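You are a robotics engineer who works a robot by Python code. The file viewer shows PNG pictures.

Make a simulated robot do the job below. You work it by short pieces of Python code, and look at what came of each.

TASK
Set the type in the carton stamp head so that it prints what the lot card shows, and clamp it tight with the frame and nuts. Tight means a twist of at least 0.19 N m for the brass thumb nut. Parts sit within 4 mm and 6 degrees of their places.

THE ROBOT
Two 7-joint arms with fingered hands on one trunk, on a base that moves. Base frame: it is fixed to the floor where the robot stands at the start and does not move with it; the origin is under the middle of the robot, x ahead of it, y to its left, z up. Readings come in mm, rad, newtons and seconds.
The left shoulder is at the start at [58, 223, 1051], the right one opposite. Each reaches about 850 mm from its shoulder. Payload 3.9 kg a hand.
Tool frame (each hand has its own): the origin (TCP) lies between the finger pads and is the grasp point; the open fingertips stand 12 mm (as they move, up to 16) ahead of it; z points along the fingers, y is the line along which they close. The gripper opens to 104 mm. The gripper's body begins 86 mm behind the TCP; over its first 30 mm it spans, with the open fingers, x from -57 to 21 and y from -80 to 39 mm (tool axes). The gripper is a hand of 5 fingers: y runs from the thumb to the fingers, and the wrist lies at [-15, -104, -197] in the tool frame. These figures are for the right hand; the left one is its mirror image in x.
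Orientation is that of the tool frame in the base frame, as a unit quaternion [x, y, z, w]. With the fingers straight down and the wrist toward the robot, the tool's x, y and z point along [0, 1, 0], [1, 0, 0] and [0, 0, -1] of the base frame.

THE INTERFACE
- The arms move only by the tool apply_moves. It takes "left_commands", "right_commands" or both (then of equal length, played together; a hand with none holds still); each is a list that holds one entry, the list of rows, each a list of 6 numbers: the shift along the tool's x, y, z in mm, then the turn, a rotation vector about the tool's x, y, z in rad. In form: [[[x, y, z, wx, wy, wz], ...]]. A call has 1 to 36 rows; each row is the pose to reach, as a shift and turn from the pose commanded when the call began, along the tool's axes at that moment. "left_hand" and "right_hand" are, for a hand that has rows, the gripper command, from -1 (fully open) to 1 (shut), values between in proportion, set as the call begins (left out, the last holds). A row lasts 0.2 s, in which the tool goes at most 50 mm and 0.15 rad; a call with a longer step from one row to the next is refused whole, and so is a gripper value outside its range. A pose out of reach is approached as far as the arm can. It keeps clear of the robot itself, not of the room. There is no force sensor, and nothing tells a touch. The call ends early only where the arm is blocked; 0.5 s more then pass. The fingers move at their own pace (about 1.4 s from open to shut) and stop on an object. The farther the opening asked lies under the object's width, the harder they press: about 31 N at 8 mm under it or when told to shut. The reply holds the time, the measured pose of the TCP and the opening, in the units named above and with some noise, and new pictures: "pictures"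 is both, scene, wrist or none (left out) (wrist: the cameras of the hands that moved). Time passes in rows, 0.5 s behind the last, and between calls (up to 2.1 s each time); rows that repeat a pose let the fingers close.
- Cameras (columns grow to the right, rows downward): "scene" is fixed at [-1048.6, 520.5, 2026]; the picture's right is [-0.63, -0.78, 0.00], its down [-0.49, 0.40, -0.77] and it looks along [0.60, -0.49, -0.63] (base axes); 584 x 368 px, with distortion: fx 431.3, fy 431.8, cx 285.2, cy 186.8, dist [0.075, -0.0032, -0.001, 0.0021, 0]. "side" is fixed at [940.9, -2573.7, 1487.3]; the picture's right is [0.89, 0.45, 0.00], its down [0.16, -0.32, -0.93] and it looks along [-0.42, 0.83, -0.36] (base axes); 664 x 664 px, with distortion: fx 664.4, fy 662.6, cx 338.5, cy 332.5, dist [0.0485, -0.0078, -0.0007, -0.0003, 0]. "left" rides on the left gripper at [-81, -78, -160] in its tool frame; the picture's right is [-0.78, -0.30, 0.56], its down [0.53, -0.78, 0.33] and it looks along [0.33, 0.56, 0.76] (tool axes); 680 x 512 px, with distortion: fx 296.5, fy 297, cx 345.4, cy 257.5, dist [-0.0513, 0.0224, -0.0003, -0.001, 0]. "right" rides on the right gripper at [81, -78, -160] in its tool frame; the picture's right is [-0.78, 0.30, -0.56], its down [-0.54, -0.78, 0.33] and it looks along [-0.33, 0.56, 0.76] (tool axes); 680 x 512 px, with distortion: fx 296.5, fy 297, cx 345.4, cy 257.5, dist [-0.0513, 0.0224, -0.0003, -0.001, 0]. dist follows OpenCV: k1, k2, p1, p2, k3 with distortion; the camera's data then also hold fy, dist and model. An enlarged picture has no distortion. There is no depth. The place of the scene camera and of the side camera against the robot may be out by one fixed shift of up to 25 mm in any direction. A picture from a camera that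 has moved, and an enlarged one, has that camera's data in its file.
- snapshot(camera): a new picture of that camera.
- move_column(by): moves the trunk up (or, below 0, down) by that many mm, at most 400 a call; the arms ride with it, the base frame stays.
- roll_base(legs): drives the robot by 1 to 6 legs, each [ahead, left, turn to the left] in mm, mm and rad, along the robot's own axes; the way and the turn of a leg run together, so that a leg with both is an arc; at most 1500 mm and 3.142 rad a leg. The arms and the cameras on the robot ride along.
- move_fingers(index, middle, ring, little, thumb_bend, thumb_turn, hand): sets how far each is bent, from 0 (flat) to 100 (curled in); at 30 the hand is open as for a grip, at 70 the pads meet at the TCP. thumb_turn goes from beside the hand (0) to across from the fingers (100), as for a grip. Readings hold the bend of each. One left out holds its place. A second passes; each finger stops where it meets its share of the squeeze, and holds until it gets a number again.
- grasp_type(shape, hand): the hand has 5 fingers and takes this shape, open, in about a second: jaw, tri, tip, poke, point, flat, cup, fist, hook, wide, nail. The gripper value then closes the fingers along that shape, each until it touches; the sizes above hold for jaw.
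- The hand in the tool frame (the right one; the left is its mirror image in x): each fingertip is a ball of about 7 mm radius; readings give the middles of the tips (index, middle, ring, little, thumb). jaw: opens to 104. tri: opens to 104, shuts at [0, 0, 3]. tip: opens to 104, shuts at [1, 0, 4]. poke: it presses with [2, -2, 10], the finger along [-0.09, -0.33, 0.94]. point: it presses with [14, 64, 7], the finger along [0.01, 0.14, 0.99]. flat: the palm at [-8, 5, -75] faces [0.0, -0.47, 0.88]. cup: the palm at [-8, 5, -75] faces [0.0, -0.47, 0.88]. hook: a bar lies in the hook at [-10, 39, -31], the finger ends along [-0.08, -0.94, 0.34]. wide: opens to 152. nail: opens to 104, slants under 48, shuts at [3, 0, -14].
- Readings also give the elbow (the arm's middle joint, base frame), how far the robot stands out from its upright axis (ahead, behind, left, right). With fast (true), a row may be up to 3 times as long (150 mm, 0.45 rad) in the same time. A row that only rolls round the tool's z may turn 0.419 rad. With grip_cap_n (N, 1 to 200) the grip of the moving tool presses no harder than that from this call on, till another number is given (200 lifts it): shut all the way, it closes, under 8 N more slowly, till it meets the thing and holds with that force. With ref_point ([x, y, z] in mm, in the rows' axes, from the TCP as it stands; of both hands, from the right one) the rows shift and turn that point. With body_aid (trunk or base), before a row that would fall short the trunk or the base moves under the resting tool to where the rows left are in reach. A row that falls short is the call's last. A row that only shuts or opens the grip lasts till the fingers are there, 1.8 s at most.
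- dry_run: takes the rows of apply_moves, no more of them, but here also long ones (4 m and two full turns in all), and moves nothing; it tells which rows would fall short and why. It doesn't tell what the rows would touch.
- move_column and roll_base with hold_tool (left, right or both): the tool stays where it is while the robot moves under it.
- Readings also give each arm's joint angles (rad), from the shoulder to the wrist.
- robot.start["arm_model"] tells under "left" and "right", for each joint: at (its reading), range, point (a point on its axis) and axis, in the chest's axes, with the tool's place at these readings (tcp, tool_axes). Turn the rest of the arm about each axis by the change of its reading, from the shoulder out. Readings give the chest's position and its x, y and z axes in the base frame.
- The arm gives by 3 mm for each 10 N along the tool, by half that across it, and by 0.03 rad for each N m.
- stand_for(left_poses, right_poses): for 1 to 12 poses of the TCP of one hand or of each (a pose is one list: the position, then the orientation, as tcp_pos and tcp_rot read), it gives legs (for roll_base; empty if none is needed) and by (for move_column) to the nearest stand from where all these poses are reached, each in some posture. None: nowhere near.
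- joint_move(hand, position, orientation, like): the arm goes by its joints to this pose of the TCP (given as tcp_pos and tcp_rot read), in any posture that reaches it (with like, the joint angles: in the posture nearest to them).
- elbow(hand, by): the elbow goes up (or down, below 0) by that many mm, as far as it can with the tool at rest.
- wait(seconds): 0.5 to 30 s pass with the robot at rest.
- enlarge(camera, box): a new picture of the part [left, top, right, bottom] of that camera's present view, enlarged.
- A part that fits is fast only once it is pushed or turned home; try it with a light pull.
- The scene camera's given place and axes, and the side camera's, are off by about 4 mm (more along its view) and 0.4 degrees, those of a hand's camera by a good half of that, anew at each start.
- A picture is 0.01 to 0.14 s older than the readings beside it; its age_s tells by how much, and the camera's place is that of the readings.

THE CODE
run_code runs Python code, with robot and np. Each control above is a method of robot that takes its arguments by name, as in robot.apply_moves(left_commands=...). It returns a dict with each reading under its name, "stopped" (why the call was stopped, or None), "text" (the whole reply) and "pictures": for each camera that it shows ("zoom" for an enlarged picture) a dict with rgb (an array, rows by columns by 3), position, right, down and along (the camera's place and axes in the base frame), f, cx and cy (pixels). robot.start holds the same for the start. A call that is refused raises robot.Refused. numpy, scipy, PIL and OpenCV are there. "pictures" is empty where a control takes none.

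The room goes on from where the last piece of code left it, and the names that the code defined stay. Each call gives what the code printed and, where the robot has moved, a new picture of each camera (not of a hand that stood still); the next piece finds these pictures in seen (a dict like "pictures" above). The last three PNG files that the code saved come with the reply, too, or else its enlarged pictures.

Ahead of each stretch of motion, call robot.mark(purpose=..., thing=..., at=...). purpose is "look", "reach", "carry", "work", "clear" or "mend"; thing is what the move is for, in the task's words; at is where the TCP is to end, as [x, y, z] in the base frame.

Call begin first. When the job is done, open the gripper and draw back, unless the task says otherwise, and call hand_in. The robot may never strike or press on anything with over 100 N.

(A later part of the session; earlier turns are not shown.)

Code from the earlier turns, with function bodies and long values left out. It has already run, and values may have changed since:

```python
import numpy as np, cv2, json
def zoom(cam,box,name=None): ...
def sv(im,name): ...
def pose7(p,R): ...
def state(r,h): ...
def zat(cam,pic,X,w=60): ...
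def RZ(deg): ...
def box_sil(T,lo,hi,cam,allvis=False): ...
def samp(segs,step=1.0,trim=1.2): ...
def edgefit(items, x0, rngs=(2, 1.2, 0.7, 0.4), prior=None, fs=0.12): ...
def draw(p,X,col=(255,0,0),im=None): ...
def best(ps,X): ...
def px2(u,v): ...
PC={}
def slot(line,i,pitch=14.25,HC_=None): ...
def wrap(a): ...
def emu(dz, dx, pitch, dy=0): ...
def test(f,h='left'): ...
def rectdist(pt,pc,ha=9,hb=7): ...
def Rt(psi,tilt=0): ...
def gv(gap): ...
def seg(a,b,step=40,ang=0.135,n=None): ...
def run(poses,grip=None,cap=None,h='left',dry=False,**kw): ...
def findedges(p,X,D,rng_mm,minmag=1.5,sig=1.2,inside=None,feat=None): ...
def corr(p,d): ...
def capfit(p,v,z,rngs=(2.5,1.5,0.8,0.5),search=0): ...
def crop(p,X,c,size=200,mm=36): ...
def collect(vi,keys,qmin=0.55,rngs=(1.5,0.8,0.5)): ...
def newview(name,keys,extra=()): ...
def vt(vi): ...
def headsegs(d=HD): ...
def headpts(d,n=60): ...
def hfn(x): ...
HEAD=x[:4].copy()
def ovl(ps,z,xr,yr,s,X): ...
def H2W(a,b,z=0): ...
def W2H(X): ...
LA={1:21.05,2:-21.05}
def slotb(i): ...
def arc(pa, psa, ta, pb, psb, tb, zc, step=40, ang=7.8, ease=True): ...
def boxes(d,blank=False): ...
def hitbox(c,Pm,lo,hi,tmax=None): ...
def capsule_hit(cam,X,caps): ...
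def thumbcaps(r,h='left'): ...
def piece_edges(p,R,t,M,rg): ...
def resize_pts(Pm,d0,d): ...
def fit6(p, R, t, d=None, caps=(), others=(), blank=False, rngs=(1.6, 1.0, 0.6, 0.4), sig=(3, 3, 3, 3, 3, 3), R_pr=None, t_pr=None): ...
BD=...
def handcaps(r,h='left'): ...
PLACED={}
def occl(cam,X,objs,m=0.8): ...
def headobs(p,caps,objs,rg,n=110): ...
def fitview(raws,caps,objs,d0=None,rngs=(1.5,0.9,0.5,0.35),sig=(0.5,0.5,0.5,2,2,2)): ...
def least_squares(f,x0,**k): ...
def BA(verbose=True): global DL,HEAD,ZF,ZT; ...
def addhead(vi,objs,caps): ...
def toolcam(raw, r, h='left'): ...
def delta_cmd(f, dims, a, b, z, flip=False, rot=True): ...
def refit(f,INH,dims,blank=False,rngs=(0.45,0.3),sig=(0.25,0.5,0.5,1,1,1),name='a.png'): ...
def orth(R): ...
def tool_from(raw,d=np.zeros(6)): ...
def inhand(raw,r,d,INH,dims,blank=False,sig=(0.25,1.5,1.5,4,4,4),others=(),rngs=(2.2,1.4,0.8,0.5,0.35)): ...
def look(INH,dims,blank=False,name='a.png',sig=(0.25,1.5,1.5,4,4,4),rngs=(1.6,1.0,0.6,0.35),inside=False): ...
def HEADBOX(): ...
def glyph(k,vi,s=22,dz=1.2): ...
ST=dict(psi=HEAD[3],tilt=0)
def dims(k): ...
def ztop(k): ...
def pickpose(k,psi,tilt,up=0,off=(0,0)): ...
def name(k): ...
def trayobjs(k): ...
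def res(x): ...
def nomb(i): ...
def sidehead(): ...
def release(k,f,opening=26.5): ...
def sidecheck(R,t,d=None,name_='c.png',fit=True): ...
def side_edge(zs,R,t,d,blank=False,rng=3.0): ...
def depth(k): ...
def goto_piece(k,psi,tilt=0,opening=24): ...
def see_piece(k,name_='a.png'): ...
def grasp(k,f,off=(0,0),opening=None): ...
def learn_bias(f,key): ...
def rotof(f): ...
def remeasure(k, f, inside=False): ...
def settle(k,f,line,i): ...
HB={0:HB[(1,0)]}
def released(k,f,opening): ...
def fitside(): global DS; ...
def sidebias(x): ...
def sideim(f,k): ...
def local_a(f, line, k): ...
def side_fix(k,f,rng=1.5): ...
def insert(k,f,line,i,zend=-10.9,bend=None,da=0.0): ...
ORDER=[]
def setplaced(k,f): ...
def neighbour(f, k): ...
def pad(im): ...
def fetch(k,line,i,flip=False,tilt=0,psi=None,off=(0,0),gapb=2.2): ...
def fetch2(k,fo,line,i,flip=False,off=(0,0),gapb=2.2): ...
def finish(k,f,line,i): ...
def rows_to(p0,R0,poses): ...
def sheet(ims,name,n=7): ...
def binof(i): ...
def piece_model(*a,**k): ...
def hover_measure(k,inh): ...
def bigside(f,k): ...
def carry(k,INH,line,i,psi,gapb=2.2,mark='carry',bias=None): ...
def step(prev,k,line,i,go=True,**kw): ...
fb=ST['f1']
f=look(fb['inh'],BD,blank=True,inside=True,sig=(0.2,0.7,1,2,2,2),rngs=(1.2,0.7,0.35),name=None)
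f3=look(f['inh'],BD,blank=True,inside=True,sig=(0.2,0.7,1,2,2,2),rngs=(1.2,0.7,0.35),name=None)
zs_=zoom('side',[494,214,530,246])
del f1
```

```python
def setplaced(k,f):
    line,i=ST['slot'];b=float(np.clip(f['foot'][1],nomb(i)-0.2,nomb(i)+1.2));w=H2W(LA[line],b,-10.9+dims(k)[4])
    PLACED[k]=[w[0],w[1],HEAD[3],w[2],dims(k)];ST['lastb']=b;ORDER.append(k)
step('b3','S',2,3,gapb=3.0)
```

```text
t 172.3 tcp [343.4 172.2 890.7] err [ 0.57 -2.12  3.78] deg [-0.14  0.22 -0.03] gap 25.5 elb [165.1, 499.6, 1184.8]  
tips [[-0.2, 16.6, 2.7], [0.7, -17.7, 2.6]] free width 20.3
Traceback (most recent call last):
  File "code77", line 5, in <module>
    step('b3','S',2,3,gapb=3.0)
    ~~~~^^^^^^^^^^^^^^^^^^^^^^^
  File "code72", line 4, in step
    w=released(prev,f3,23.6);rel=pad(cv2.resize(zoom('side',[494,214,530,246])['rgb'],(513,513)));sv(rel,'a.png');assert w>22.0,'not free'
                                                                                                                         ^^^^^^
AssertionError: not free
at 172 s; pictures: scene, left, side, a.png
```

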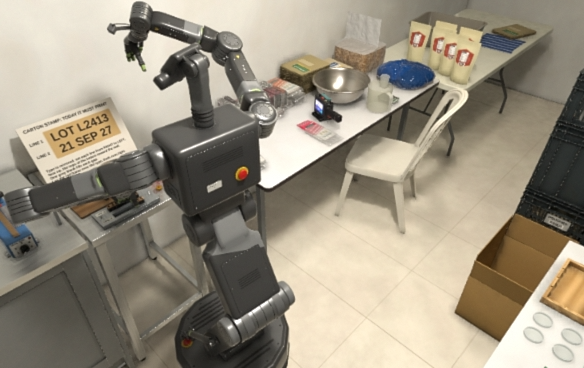

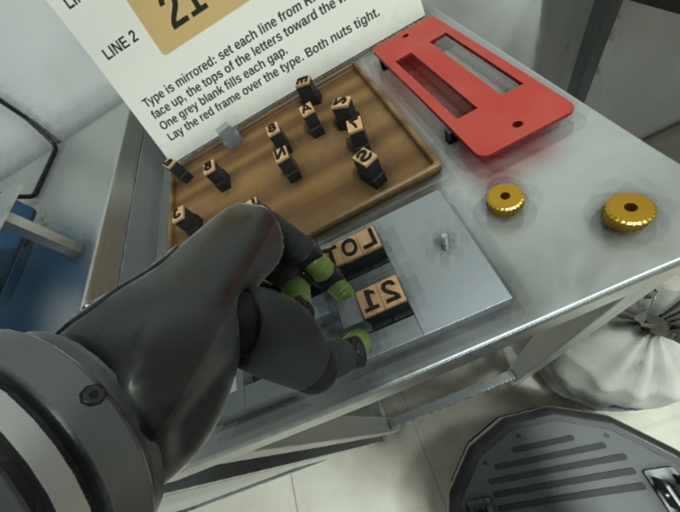

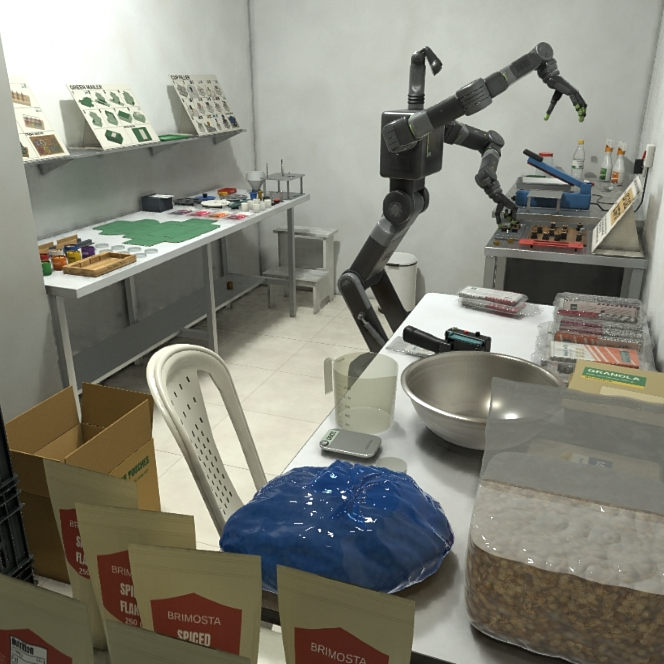

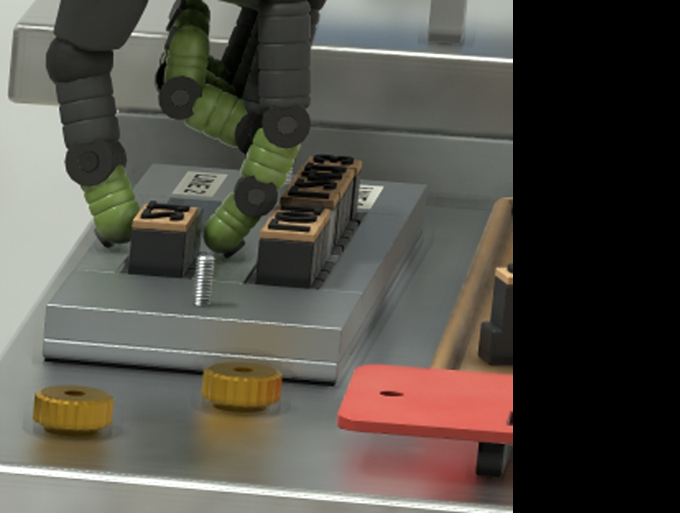

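```python
def released(k,f,opening):
    r=release(k,f,opening);t=r['left_fingertips'];w=(t[0][1]-t[4][1]-14+r['left_finger_gap'])/2;print('free width',round(w,1));return w
def onward(k,line,i,go=True,rel=None,**kw):
    f1=fetch(k,line,i,**kw)
    if not go or k[0]=='b' or f1['q']<0.55 or np.abs(rotof(f1)[:2]).max()>2.6: print('HOLD');return
    ims=list(ST['ims']);f3=finish(k,f1,line,i);sheet(([rel] if rel is not None else [])+ims+[f3['im']],'a.png',3)
def step(prev,k,line,i,**kw):
    f3=ST['f3'];assert f3['foot'][2]<-9.0,'not seated'
    w=released(prev,f3,23.8);rel=pad(cv2.resize(zoom('side',[494,214,530,246])['rgb'],(513,513)));sv(rel,'a.png');assert w>22.0,'not free'
    onward(k,line,i,rel=rel,**kw)
onward('S',2,3,gapb=3.0)
```

```text
t 174.4 tcp [469.4 131.1 917.9] err [-0.61 -0.14  1.35] deg [-0.24  0.28 -0.02] gap 24.6 elb [284.5, 376.5, 1185.9]  
[[0.4, 19.0, 4.5], [0.1, -19.7, 2.3]]
see S dx [-0.84 -0.48 -0.01  0.   -0.    0.14] q 0.85 157
t 175.4 tcp [471.2 130.7 894.9] err [ 0.6  -0.95  3.48] deg [-0.02  0.11 -0.39] gap 24.6 elb [284.3, 374.9, 1170.3]  
[[0.4, 19.0, 4.5], [0.1, -19.7, 2.3]]
t 176.8 tcp [470.9 130.8 894.9] err [ 0.3  -0.85  3.48] deg [-0.02  0.11 -0.39] gap 15.4 elb [284.3, 374.9, 1170.3]  
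[[-2.5, 13.5, 4.3], [0.0, -14.0, 1.3]]
in hand [-0.5  -0.85 -3.83] x [-0.11 -1.46 -0.86 -2.04  1.76 -3.87] q 0.72 lift 0.32
t 179.4 tcp [341.3 188.2 910.9] err [-0.65 -1.05  2.46] deg [-0.22  0.12  0.22] gap 14.4 elb [213.2, 469.6, 1191.3]  
view [-0.15  0.33  0.27 -1.64  0.05  0.11] (262, 0.85) | piece q 0.6 47 inh [-0.34 -0.91 -3.67] FOOT [-21.99 -11.31   3.59] rot [0.12 1.4  2.98]
stage2 [-21.32 -10.16   3.67] [ 2.4  -0.21  3.9 ] side dz 0.7775328174347217 (0.04, 13)
=> q 0.79 inh [-0.52 -1.2  -4.03] FOOT [-21.42 -10.26   3.96] rot [ 2.51 -0.34  3.95] side after (0.04, 13)
bias 0 (array([-1.53, -0.82,  1.81]), array([-0.19,  0.14,  0.2 ]))
local [None, (0.02, 0.03, 80)]
neighbour b3 [-20.58 -27.31  15.23] q 0.46 39
t 180.1 tcp [342.2 187.1 909. ] err [-0.45 -0.3   2.73] deg [-0.27  0.08  0.02] gap 14.4 elb [200.4, 480.5, 1196.6]  
view [-0.25  0.25  0.48 -1.4  -0.37  0.39] (278, 0.77) | piece q 0.79 70 inh [-0.53 -1.18 -4.09] FOOT [-20.9  -12.74   1.84] rot [ 0.32 -0.08 -0.73]
side fix -0.26 FOOT [-20.77 -12.61   1.58]
t 181.3 tcp [342.2 183.6 896.5] err [-0.45 -1.36  2.71] deg [ 0.06  0.03 -0.07] gap 14.5 elb [201.7, 473.9, 1186.5]  
view [-0.41  0.07  0.45 -0.78 -1.18 -0.06] (229, 0.74) | piece q 0.75 40 inh [-0.25 -1.18 -3.9 ] FOOT [-20.99 -15.42 -10.26] rot [ 0.01 -0.03 -0.66]
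at 181 s; pictures: scene, left, side, a.png
```

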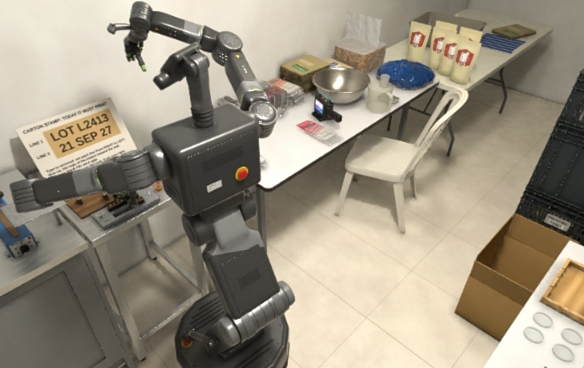

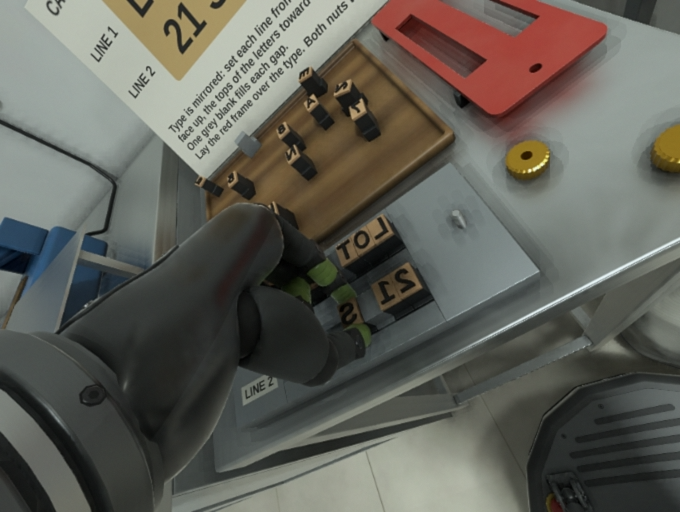

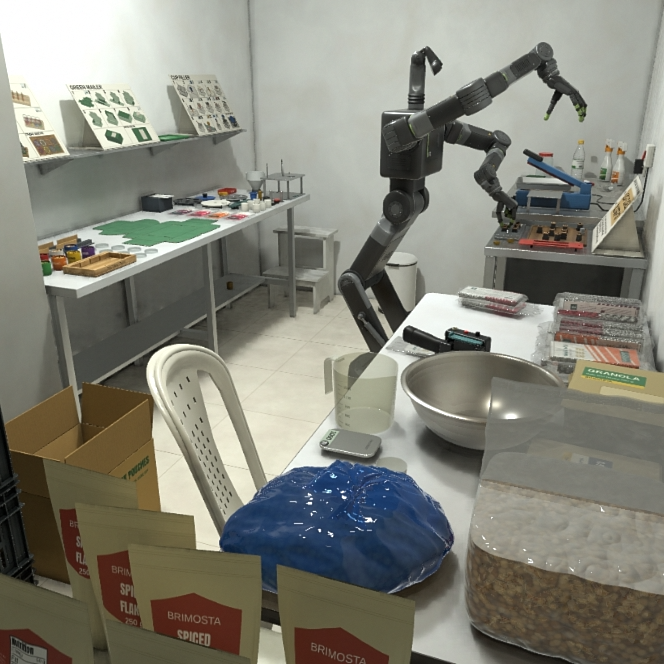

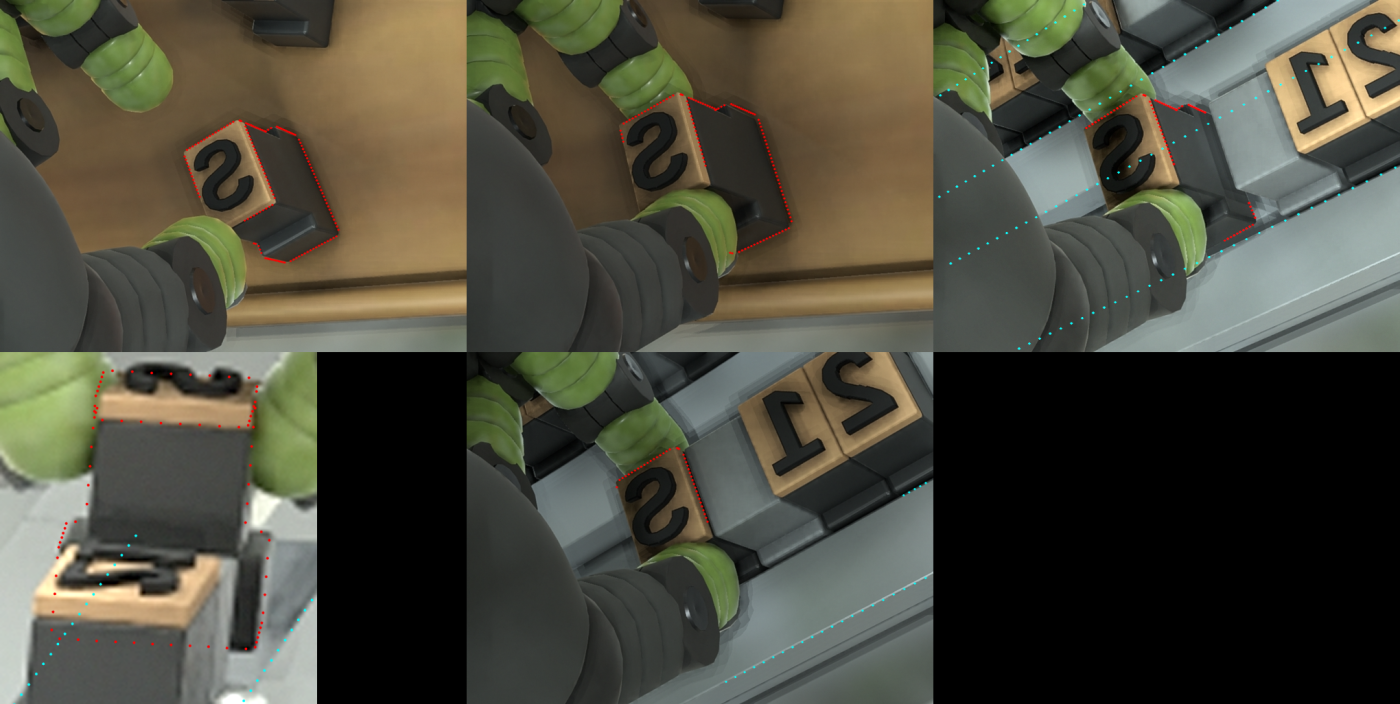

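```python
def fetch2(k,fo,line,i,flip=False,off=(0,0),gapb=2.2):
    h=grasp(k,fo,off);ST['h']=h;sv(np.hstack([fo['im'],h['im']]),'a.png');assert h['q']>0.5,'grip unclear'
    # the twist seen while the piece stands in the tray mostly relaxes once it is lifted
    x=h['x'];Rr=h['inh'][0]@cv2.Rodrigues(np.radians([-0.8*x[3],0,-0.6*x[5]]))[0];inh=(Rr,h['inh'][1])
    carry(k,inh,line,i,HEAD[3]-(180 if flip else 0),gapb=gapb);ST['slot']=(line,i)
    f1=hover_measure(k,inh);learn_bias(f1,1 if flip else 0);print('local',local_a(f1,line,k))
    if i>0 and not flip: neighbour(f1,k)
    ST['f1']=f1;ST['ims']=[fo['im'],h['im'],f1['im'],pad(f1['side'])];sheet(ST['ims'],'a.png',2);return f1
step('S','E',2,4,tilt=12,gapb=2.6)
```

```text
t 182.9 tcp [342.5 182.6 896. ] err [-0.15 -2.36  2.21] deg [ 0.06  0.03 -0.07] gap 22.9 elb [201.7, 473.9, 1186.5]  
free width 23.9
t 186.6 tcp [633.1 168.  918.5] err [-0.82 -1.3   2.07] deg [ 0.02 -0.2   0.16] gap 23.0 elb [320.1, 273.2, 1174.1]  
[[0.0, 19.8, 4.5], [-0.2, -19.8, 3.5]]
see E dx [-2.4   0.59  0.    0.01  0.01 -0.04] q 0.76 118
Traceback (most recent call last):
  File "code79", line 10, in <module>
    step('S','E',2,4,tilt=12,gapb=2.6)
    ~~~~^^^^^^^^^^^^^^^^^^^^^^^^^^^^^^
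  File "code78", line 11, in step
    onward(k,line,i,rel=rel,**kw)
    ~~~~~~^^^^^^^^^^^^^^^^^^^^^^^
  File "code78", line 5, in onward
    f1=fetch(k,line,i,**kw)
  File "code58", line 15, in fetch
    fo=see_piece(k);assert fo['q']>0.55 and np.abs(fo['x'][:2]).max()<2.3,'piece not where expected'
                           ^^^^^^^^^^^^^^^^^^^^^^^^^^^^^^^^^^^^^^^^^^^^^^
AssertionError: piece not where expected
at 187 s; pictures: scene, left, side, a.png
```

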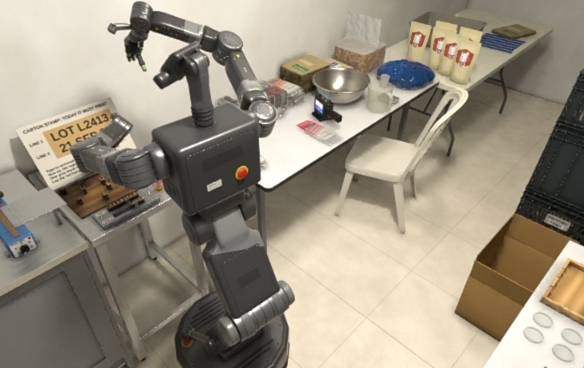

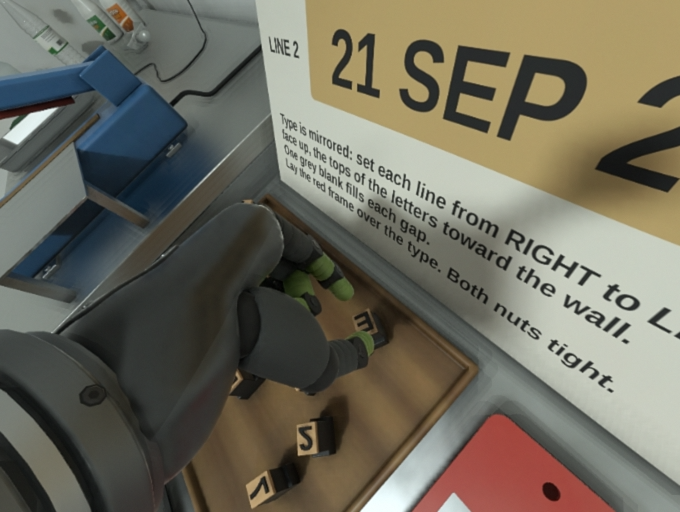

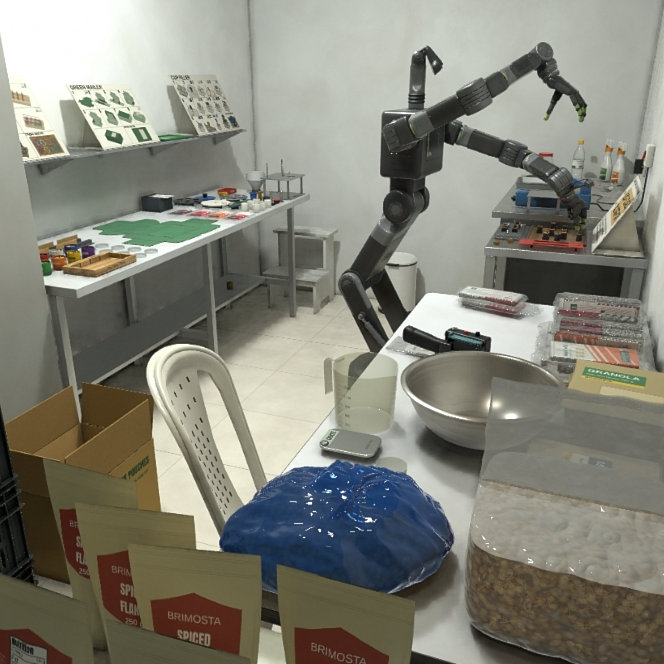

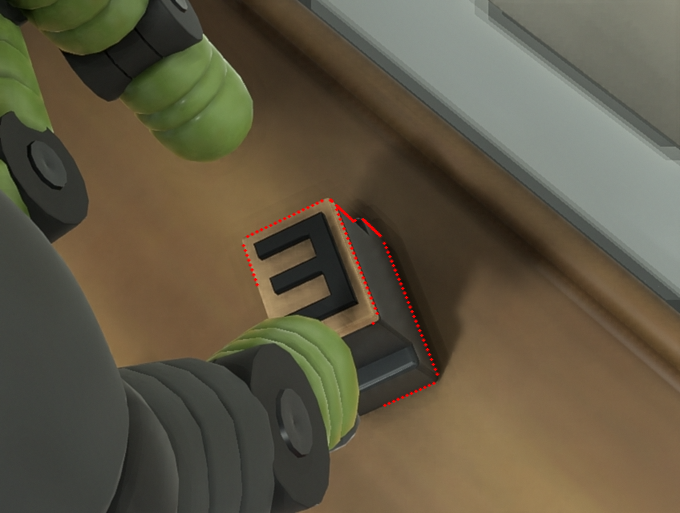

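```python
def onward2(k,line,i,**kw):
    fo=see_piece(k);assert fo['q']>0.55
    f1=fetch2(k,fo,line,i,**kw)
    if k[0]=='b' or f1['q']<0.55 or np.abs(rotof(f1)[:2]).max()>2.6: print('HOLD');return
    ims=list(ST['ims']);f3=finish(k,f1,line,i);sheet(ims+[f3['im']],'a.png',3)
onward2('E',2,4,gapb=2.6)
```

```text
see E dx [-2.39  0.59  0.    0.01  0.01 -0.05] q 0.82 118
t 187.7 tcp [633.  168.5 892.3] err [-0.61 -1.12  2.45] deg [ 0.1  -0.25  0.04] gap 23.0 elb [313.7, 267.3, 1161.4]  
[[0.0, 19.8, 4.5], [-0.2, -19.8, 3.5]]
t 188.7 tcp [632.9 168.1 892. ] err [-0.71 -1.52  2.15] deg [0.02 0.01 0.04] gap 14.4 elb [317.6, 264.8, 1164.4]  
[[-0.9, 12.4, 3.2], [-1.0, -14.6, 2.7]]
in hand [-1.71 -1.27 -3.75] x [-0.27 -1.71 -1.34 -0.01  0.03 -0.77] q 0.89 lift -0.13
t 192.9 tcp [341.1 200.8 912. ] err [-0.11 -1.61  3.  ] deg [-0.09 -0.36  0.12] gap 14.2 elb [139.6, 515.2, 1203.1]  
view [-0.06 -0.02  0.11 -0.4  -0.55 -1.55] (249, 0.81) | piece q 0.85 54 inh [-2.68 -1.06 -4.35] FOOT [-20.55  -1.39   5.21] rot [ 0.06 -0.62 -0.74]
stage2 [-20.7   -1.26   5.3 ] [ 0.4  -0.32 -0.75] side dz 1.7768239135971153 (0.04, 19)
=> q 0.86 inh [-3.29 -1.8  -5.64] FOOT [-21.08  -1.54   6.6 ] rot [ 0.4  -1.06 -1.14] side after (0.05, 14)
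bias 0 (array([-1.27, -2.84,  1.73]), array([-0.12, -0.19,  0.15]))
local [None, (-0.01, 0.02, 78)]
neighbour S [-20.78 -15.56  18.52] q 0.81 75
t 194.2 tcp [341.1 201.5 894.4] err [-0.47 -1.51  2.94] deg [-0.14 -0.14  0.07] gap 14.2 elb [144.2, 515.0, 1198.9]  
view [-0.14  0.4   0.35 -1.53 -0.    0.15] (238, 0.73) | piece q 0.73 48 inh [-2.76 -1.75 -5.74] FOOT [-21.4   -0.72  -9.48] rot [-1.11  0.45  0.06]
at 194 s; pictures: scene, left, side, a.png
```

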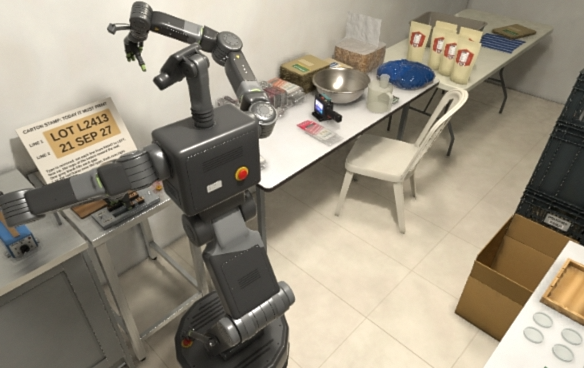

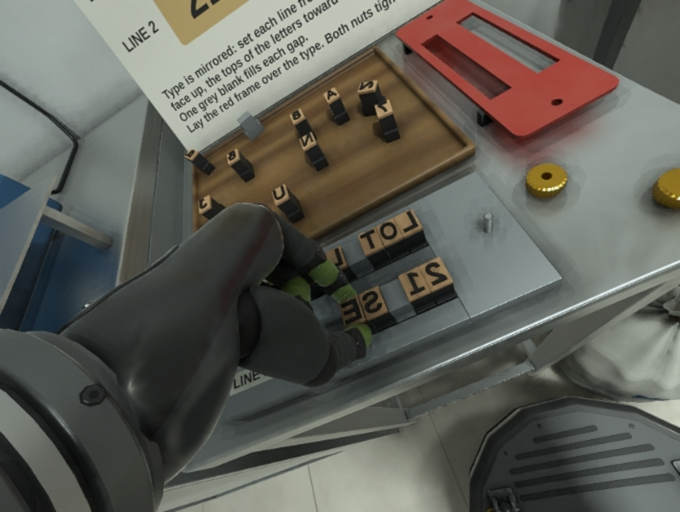

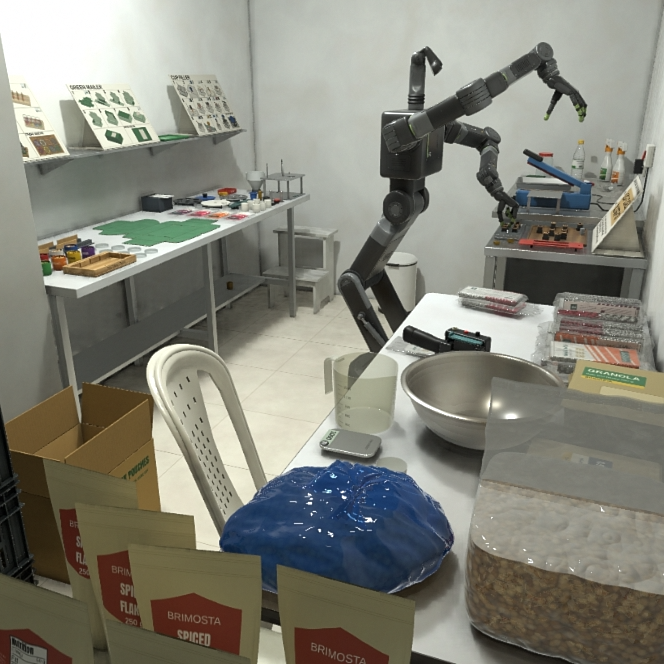

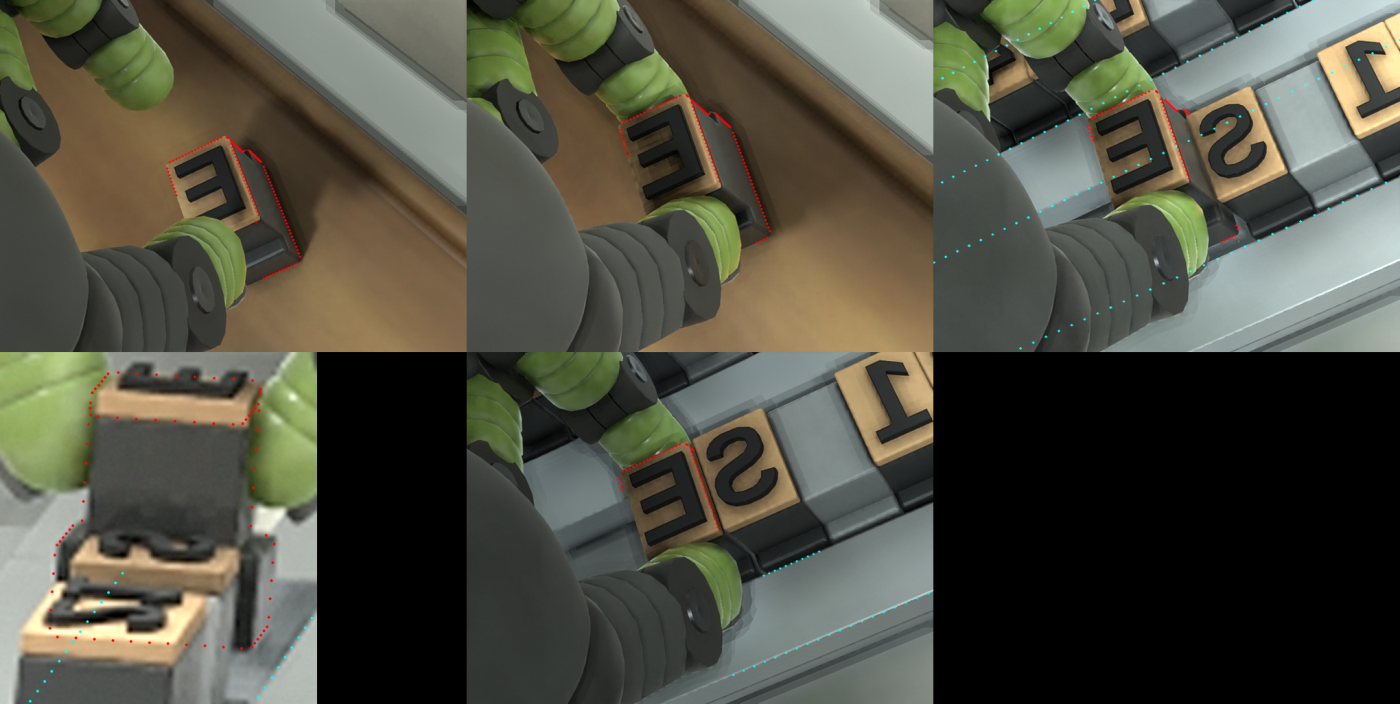

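```python
def fetch(k,line,i,flip=False,tilt=0,psi=None,off=(0,0),gapb=2.2):
    psi=(wrap(PC[k][2]+180) if flip else PC[k][2]) if psi is None else psi
    goto_piece(k,psi,tilt,opening=None)
    fo=see_piece(k);assert fo['q']>0.55 and np.abs(fo['x'][:2]).max()<3.0,'piece not where expected'
    return fetch2(k,fo,line,i,flip,off,gapb)
HB[1]=(np.array([-2.7,0.2,2.3]),0)
step('E','P',2,5,flip=True,gapb=3.0,go=False)
```

```text
t 195.8 tcp [341.  201.6 894. ] err [-0.57 -1.41  2.54] deg [-0.14 -0.14  0.07] gap 22.8 elb [144.2, 515.0, 1198.9]  
free width 24.2
t 198.7 tcp [609.6 361.6 919.2] err [-0.7  -0.95  2.65] deg [-0.36  0.04 -0.12] gap 22.9 elb [258.9, 428.6, 1217.1]  
[[-0.2, 19.6, 3.3], [0.5, -20.0, 3.5]]
see P dx [ 0.56  0.45  0.   -0.   -0.01  0.23] q 0.63 156
t 200.1 tcp [609.7 361.2 892.4] err [-0.89 -1.31  2.77] deg [ 0.14 -0.   -0.07] gap 22.9 elb [263.2, 423.0, 1200.7]  
[[-0.2, 19.6, 3.3], [0.5, -20.0, 3.5]]
t 201.1 tcp [609.8 361.3 892.5] err [-0.79 -1.21  2.87] deg [ 0.14 -0.   -0.07] gap 14.3 elb [263.2, 423.0, 1200.7]  
[[-1.1, 11.8, 3.9], [-0.1, -16.0, 3.2]]
in hand [-0.11 -1.37 -2.45] x [ 0.52 -1.18 -2.52  2.69 -1.06 -1.54] q 0.61 lift -1.32
t 208.4 tcp [337.9 214.6 913.5] err [-0.45  0.17  3.41] deg [ 0.16 -0.08  0.06] gap 13.8 elb [256.4, 430.9, 1205.1]  
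view [-0.03 -0.11  0.62 -0.68 -0.93 -0.64] (454, 0.7) | piece q 0.75 69 inh [-1.56 -1.01 -3.74] FOOT [-21.67  17.95   6.51] rot [ 0.13 -0.38  0.62]
stage2 [-21.7   18.25   6.52] [ 0.71 -0.3   0.77] side dz 1.8846628339363727 (0.05, 16)
=> q 0.71 inh [-2.2  -1.72 -5.15] FOOT [-20.95  18.81   7.91] rot [ 0.53 -0.38  0.78] side after (0.07, 20)
bias 1 (array([-3.17,  0.73,  3.03]), array([ 0.13,  0.01, -0.09]))
local [(0.1, 0.02, 71), (-0.17, 0.01, 71)]
HOLD
at 208 s; pictures: scene, left, side, a.png
```

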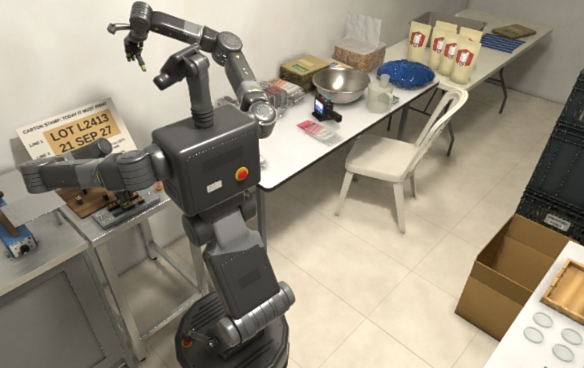

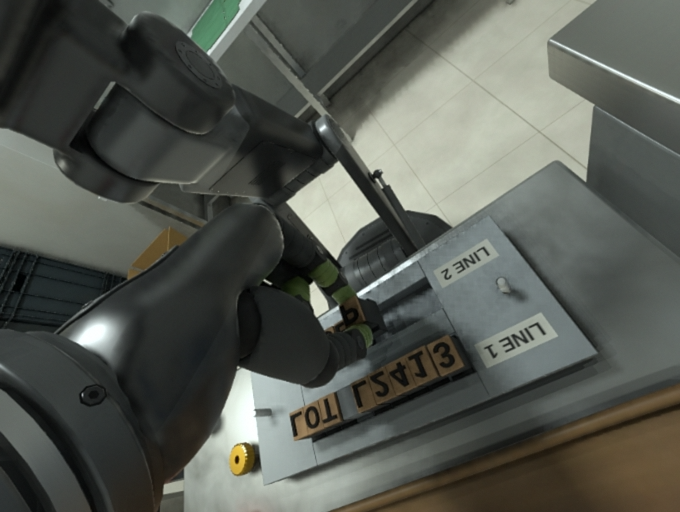

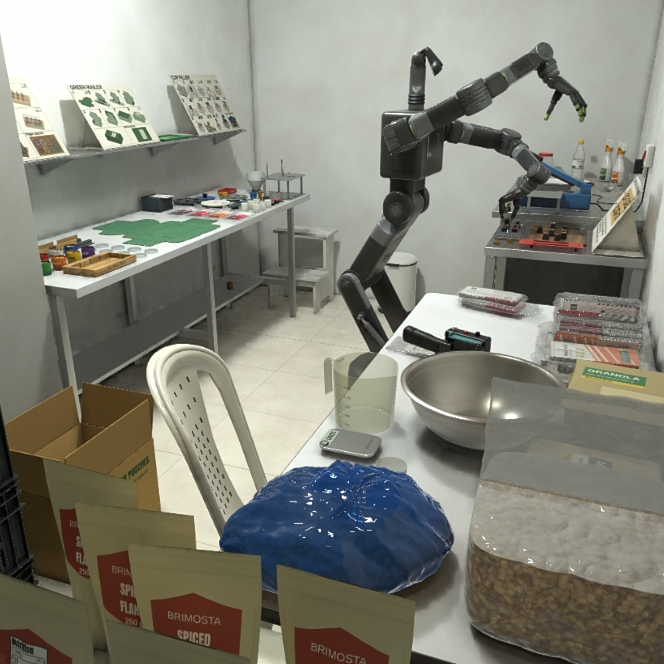

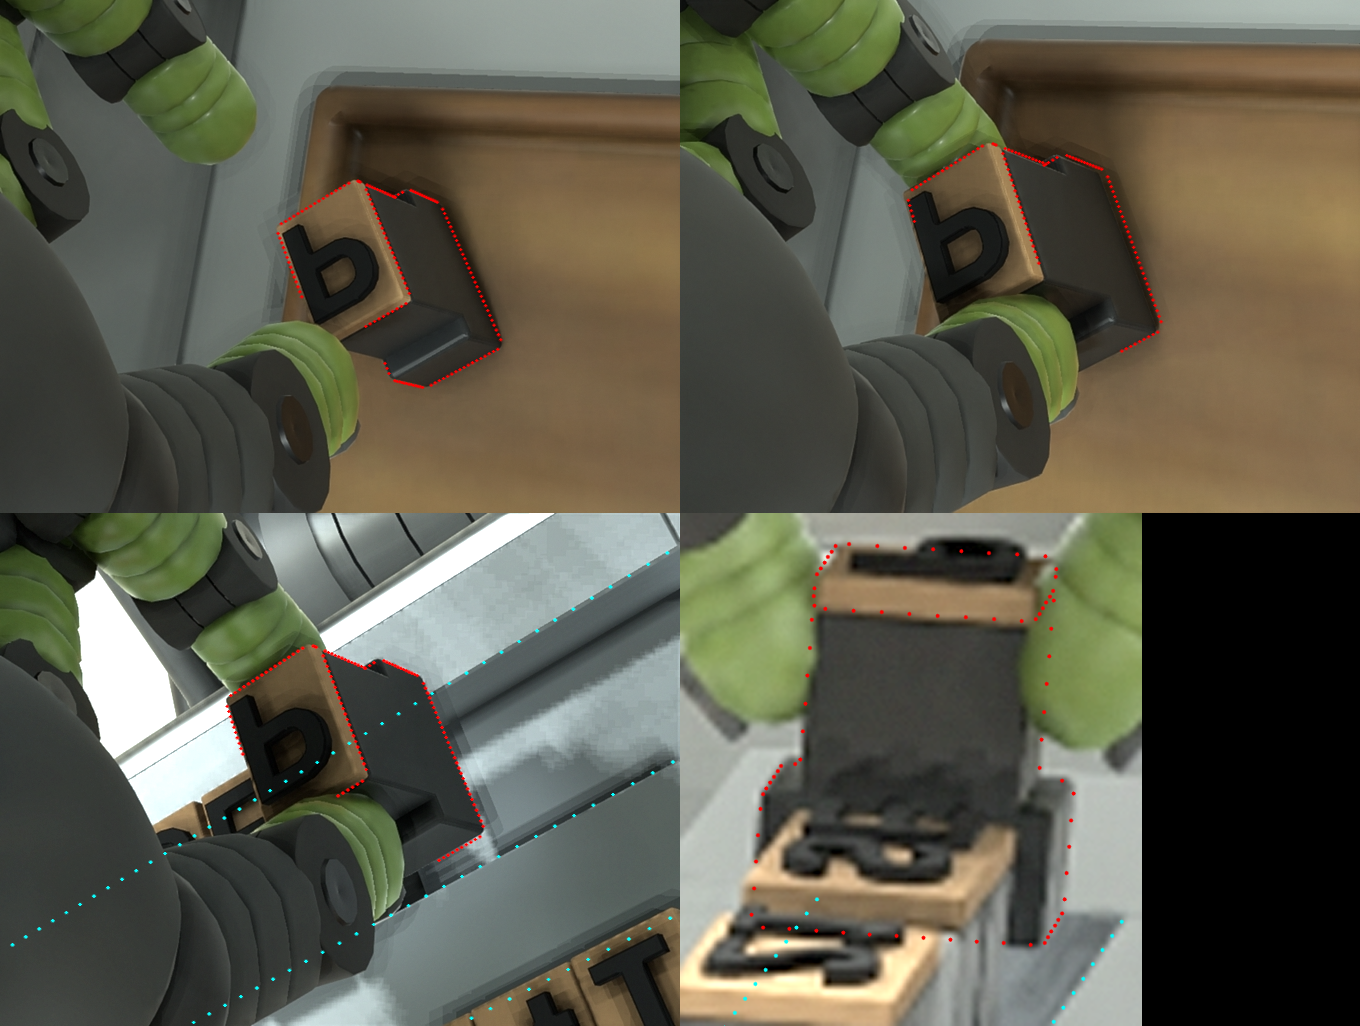

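```python
f3=finish('P',ST['f1'],2,5);zs_=zoom('side',[494,214,530,246]);sv(np.hstack([f3['im'],cv2.resize(zs_['rgb'],(513,513))]),'a.png')
```

```text
t 209.7 tcp [338.2 207.9 895. ] err [-0.74 -0.85  3.68] deg [0.04 0.21 0.03] gap 13.8 elb [259.7, 425.7, 1191.9]  
view [ 0.04 -0.32  0.52  0.81  0.33 -1.22] (384, 0.65) | piece q 0.87 61 inh [-2.03 -1.56 -5.02] FOOT [-20.79  12.37 -11.02] rot [ 0.06 -0.88  0.44]
at 210 s; pictures: scene, left, side, a.png
```

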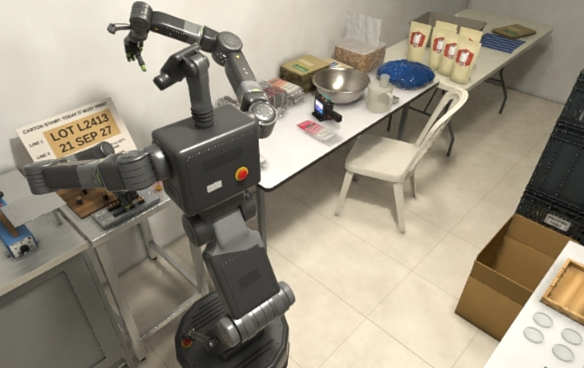

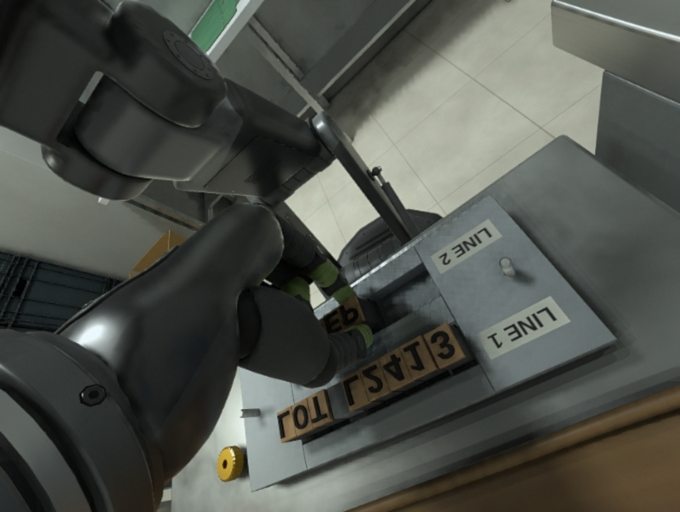

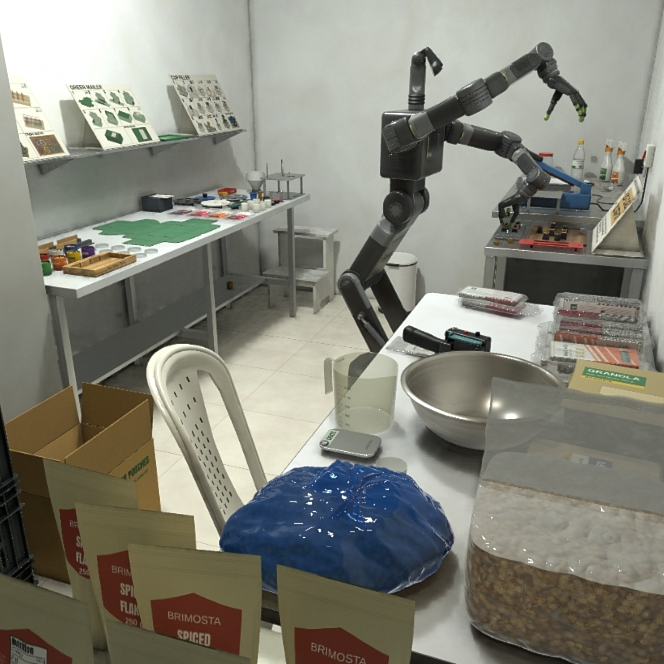

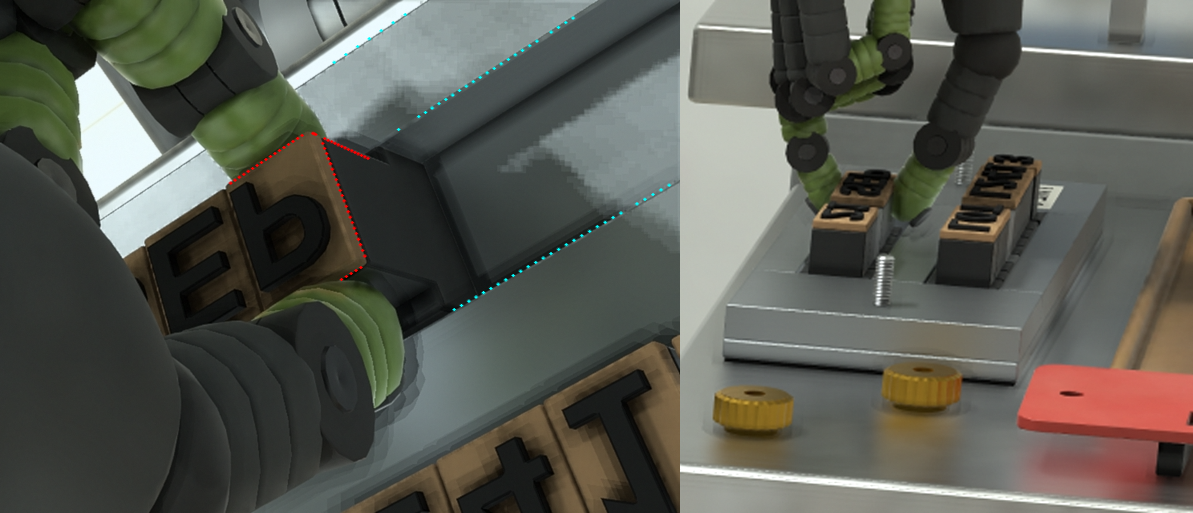

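```python
HB[0]=(np.array([-1.3,-0.6,2.2]),0)
step('P','b1',2,6,psi=PC['b1'][2]-180,tilt=-13,gapb=3.0)
```

```text
t 211.3 tcp [337.9 207.8 894.7] err [-1.04 -0.95  3.38] deg [0.04 0.21 0.03] gap 22.8 elb [259.7, 425.7, 1191.9]  
free width 24.0
t 215.4 tcp [630.9 281.9 919.3] err [-0.19 -0.17  2.84] deg [-0.05 -0.12 -0.08] gap 22.8 elb [270.7, 405.3, 1198.5]  
[[-0.4, 19.8, 4.0], [-0.2, -19.5, 3.0]]
see b1 dx [-0.11 -0.1   0.01  0.   -0.01 -0.01] q 0.79 150
t 216.4 tcp [632.5 281.1 888.6] err [-0.53 -1.01  2.74] deg [-0.02 -0.03  0.06] gap 22.8 elb [274.7, 395.0, 1178.7]  
[[-0.4, 19.8, 4.0], [-0.2, -19.5, 3.0]]
t 217.3 tcp [632.7 281.6 888.8] err [-0.33 -0.51  2.94] deg [-0.03 -0.03  0.17] gap 14.0 elb [274.7, 395.0, 1178.7]  
[[-2.0, 11.9, 3.2], [-1.0, -15.9, 3.1]]
in hand [ 1.69 -1.45 -4.04] x [ 0.51  0.41 -2.    2.05 -0.4  -1.74] q 0.78 lift -0.8
t 221.1 tcp [337.3 227.3 908.2] err [-1.23 -1.63  3.17] deg [-0.08  0.01 -0.16] gap 14.1 elb [196.6, 479.7, 1177.2]  
view [-0.42  0.56  0.36 -2.07 -1.23  0.12] (196, 0.58) | piece q 0.8 10 inh [ 1.62 -1.43 -4.06] FOOT [-21.81  29.26   4.96] rot [-0.02 -0.26 -1.4 ]
stage2 [-22.15  28.67   5.24] [-0.73  0.52 -0.63] side dz 1.5950124943008004 (0.13, 14)
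=> q 0.88 inh [ 0.62 -2.2  -5.73] FOOT [-22.55  27.95   6.34] rot [ 0.08 -0.34 -0.89] side after (0.14, 15)
bias 0 (array([-2.11, -1.21,  2.65]), array([-0.04,  0.1 , -0.06]))
local [None, (-0.24, 0.06, 81)]
neighbour P [-21.58  12.65  18.52] q 0.58 106
HOLD
at 221 s; pictures: scene, left, side, a.png
```

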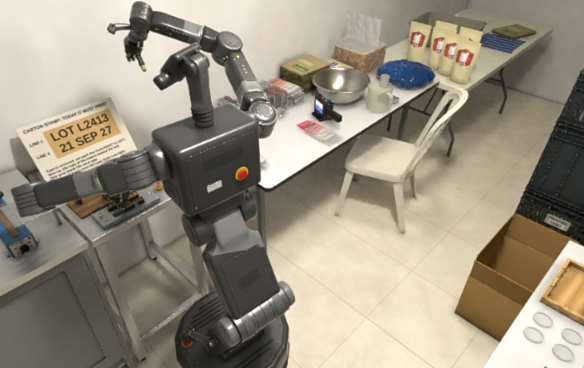

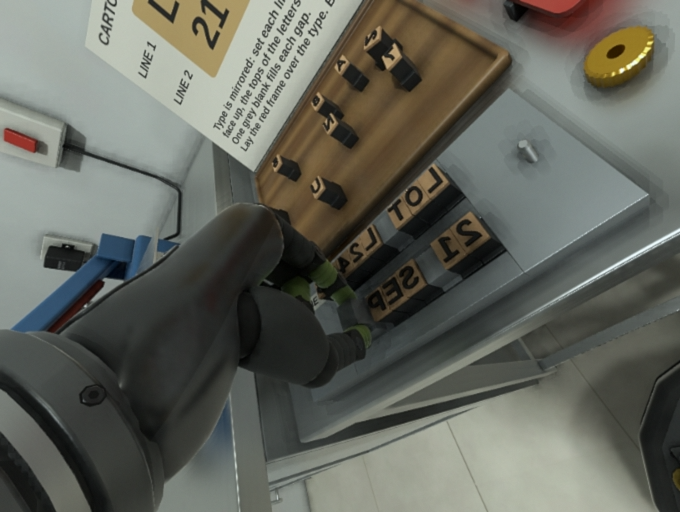

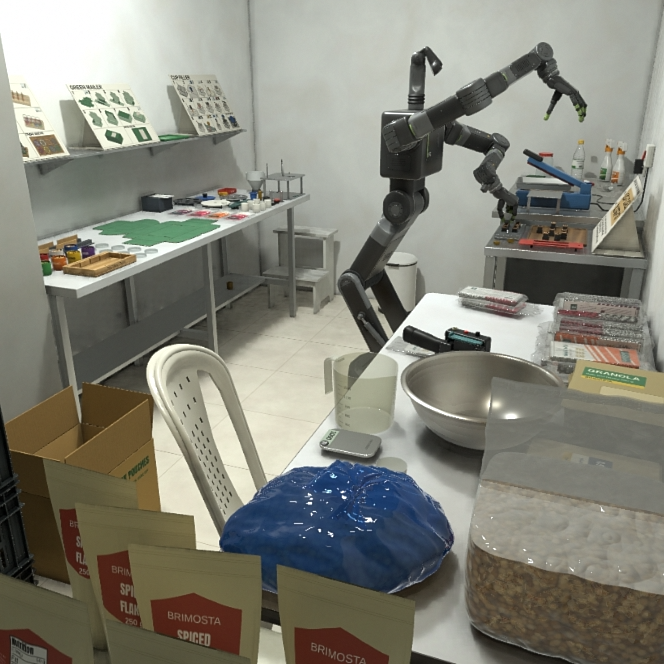

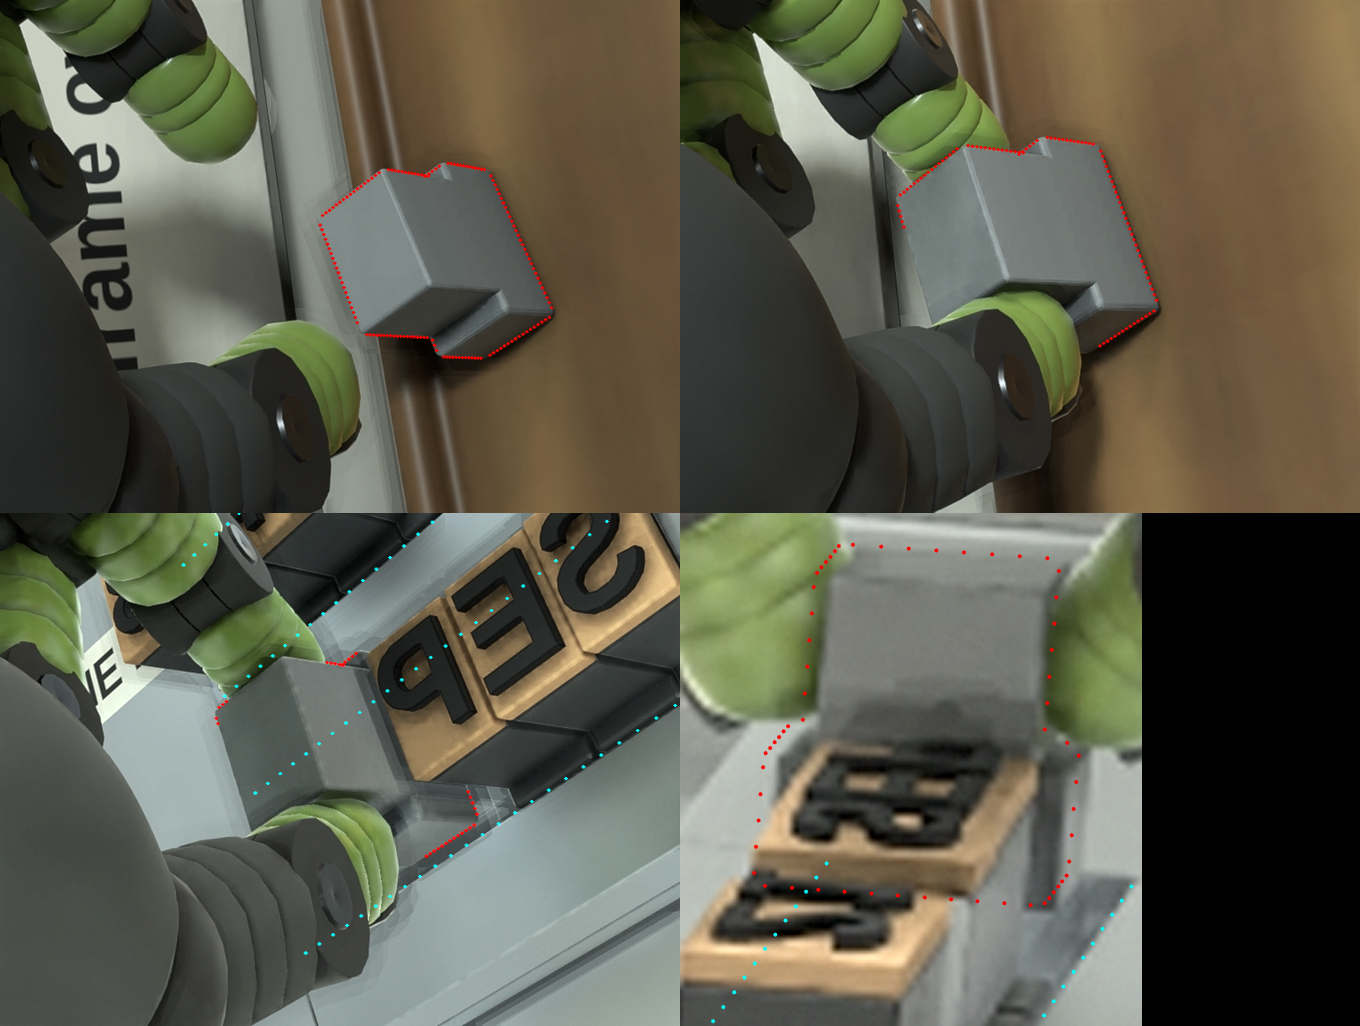

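```python
f=dict(ST['f1']);sh=RZ(HEAD[3])@[0.9,0.25,-0.35];f['t']=f['t']+sh;f['foot']=f['foot']+[0.9,0.25,-0.35];f['tool']=(f['tool'][0]+sh,f['tool'][1])
f3=insert('b1',f,2,6);ST['f3']=f3;zs_=zoom('side',[494,214,530,246]);sv(np.hstack([f3['im'],cv2.resize(zs_['rgb'],(513,513))]),'a.png')
```

```text
t 222.2 tcp [339.1 227.7 892.4] err [-0.26 -0.05  4.27] deg [ 0.03 -0.11 -0.13] gap 14.1 elb [200.8, 469.6, 1174.8]  
view [-0.48  0.75  0.21 -2.08 -1.24  0.48] (160, 0.69) | piece q 0.74 19 inh [ 0.63 -2.2  -5.62] FOOT [-21.09  26.44  -9.29] rot [-0.3  -0.28  0.45]
at 222 s; pictures: scene, left, side, a.png
```

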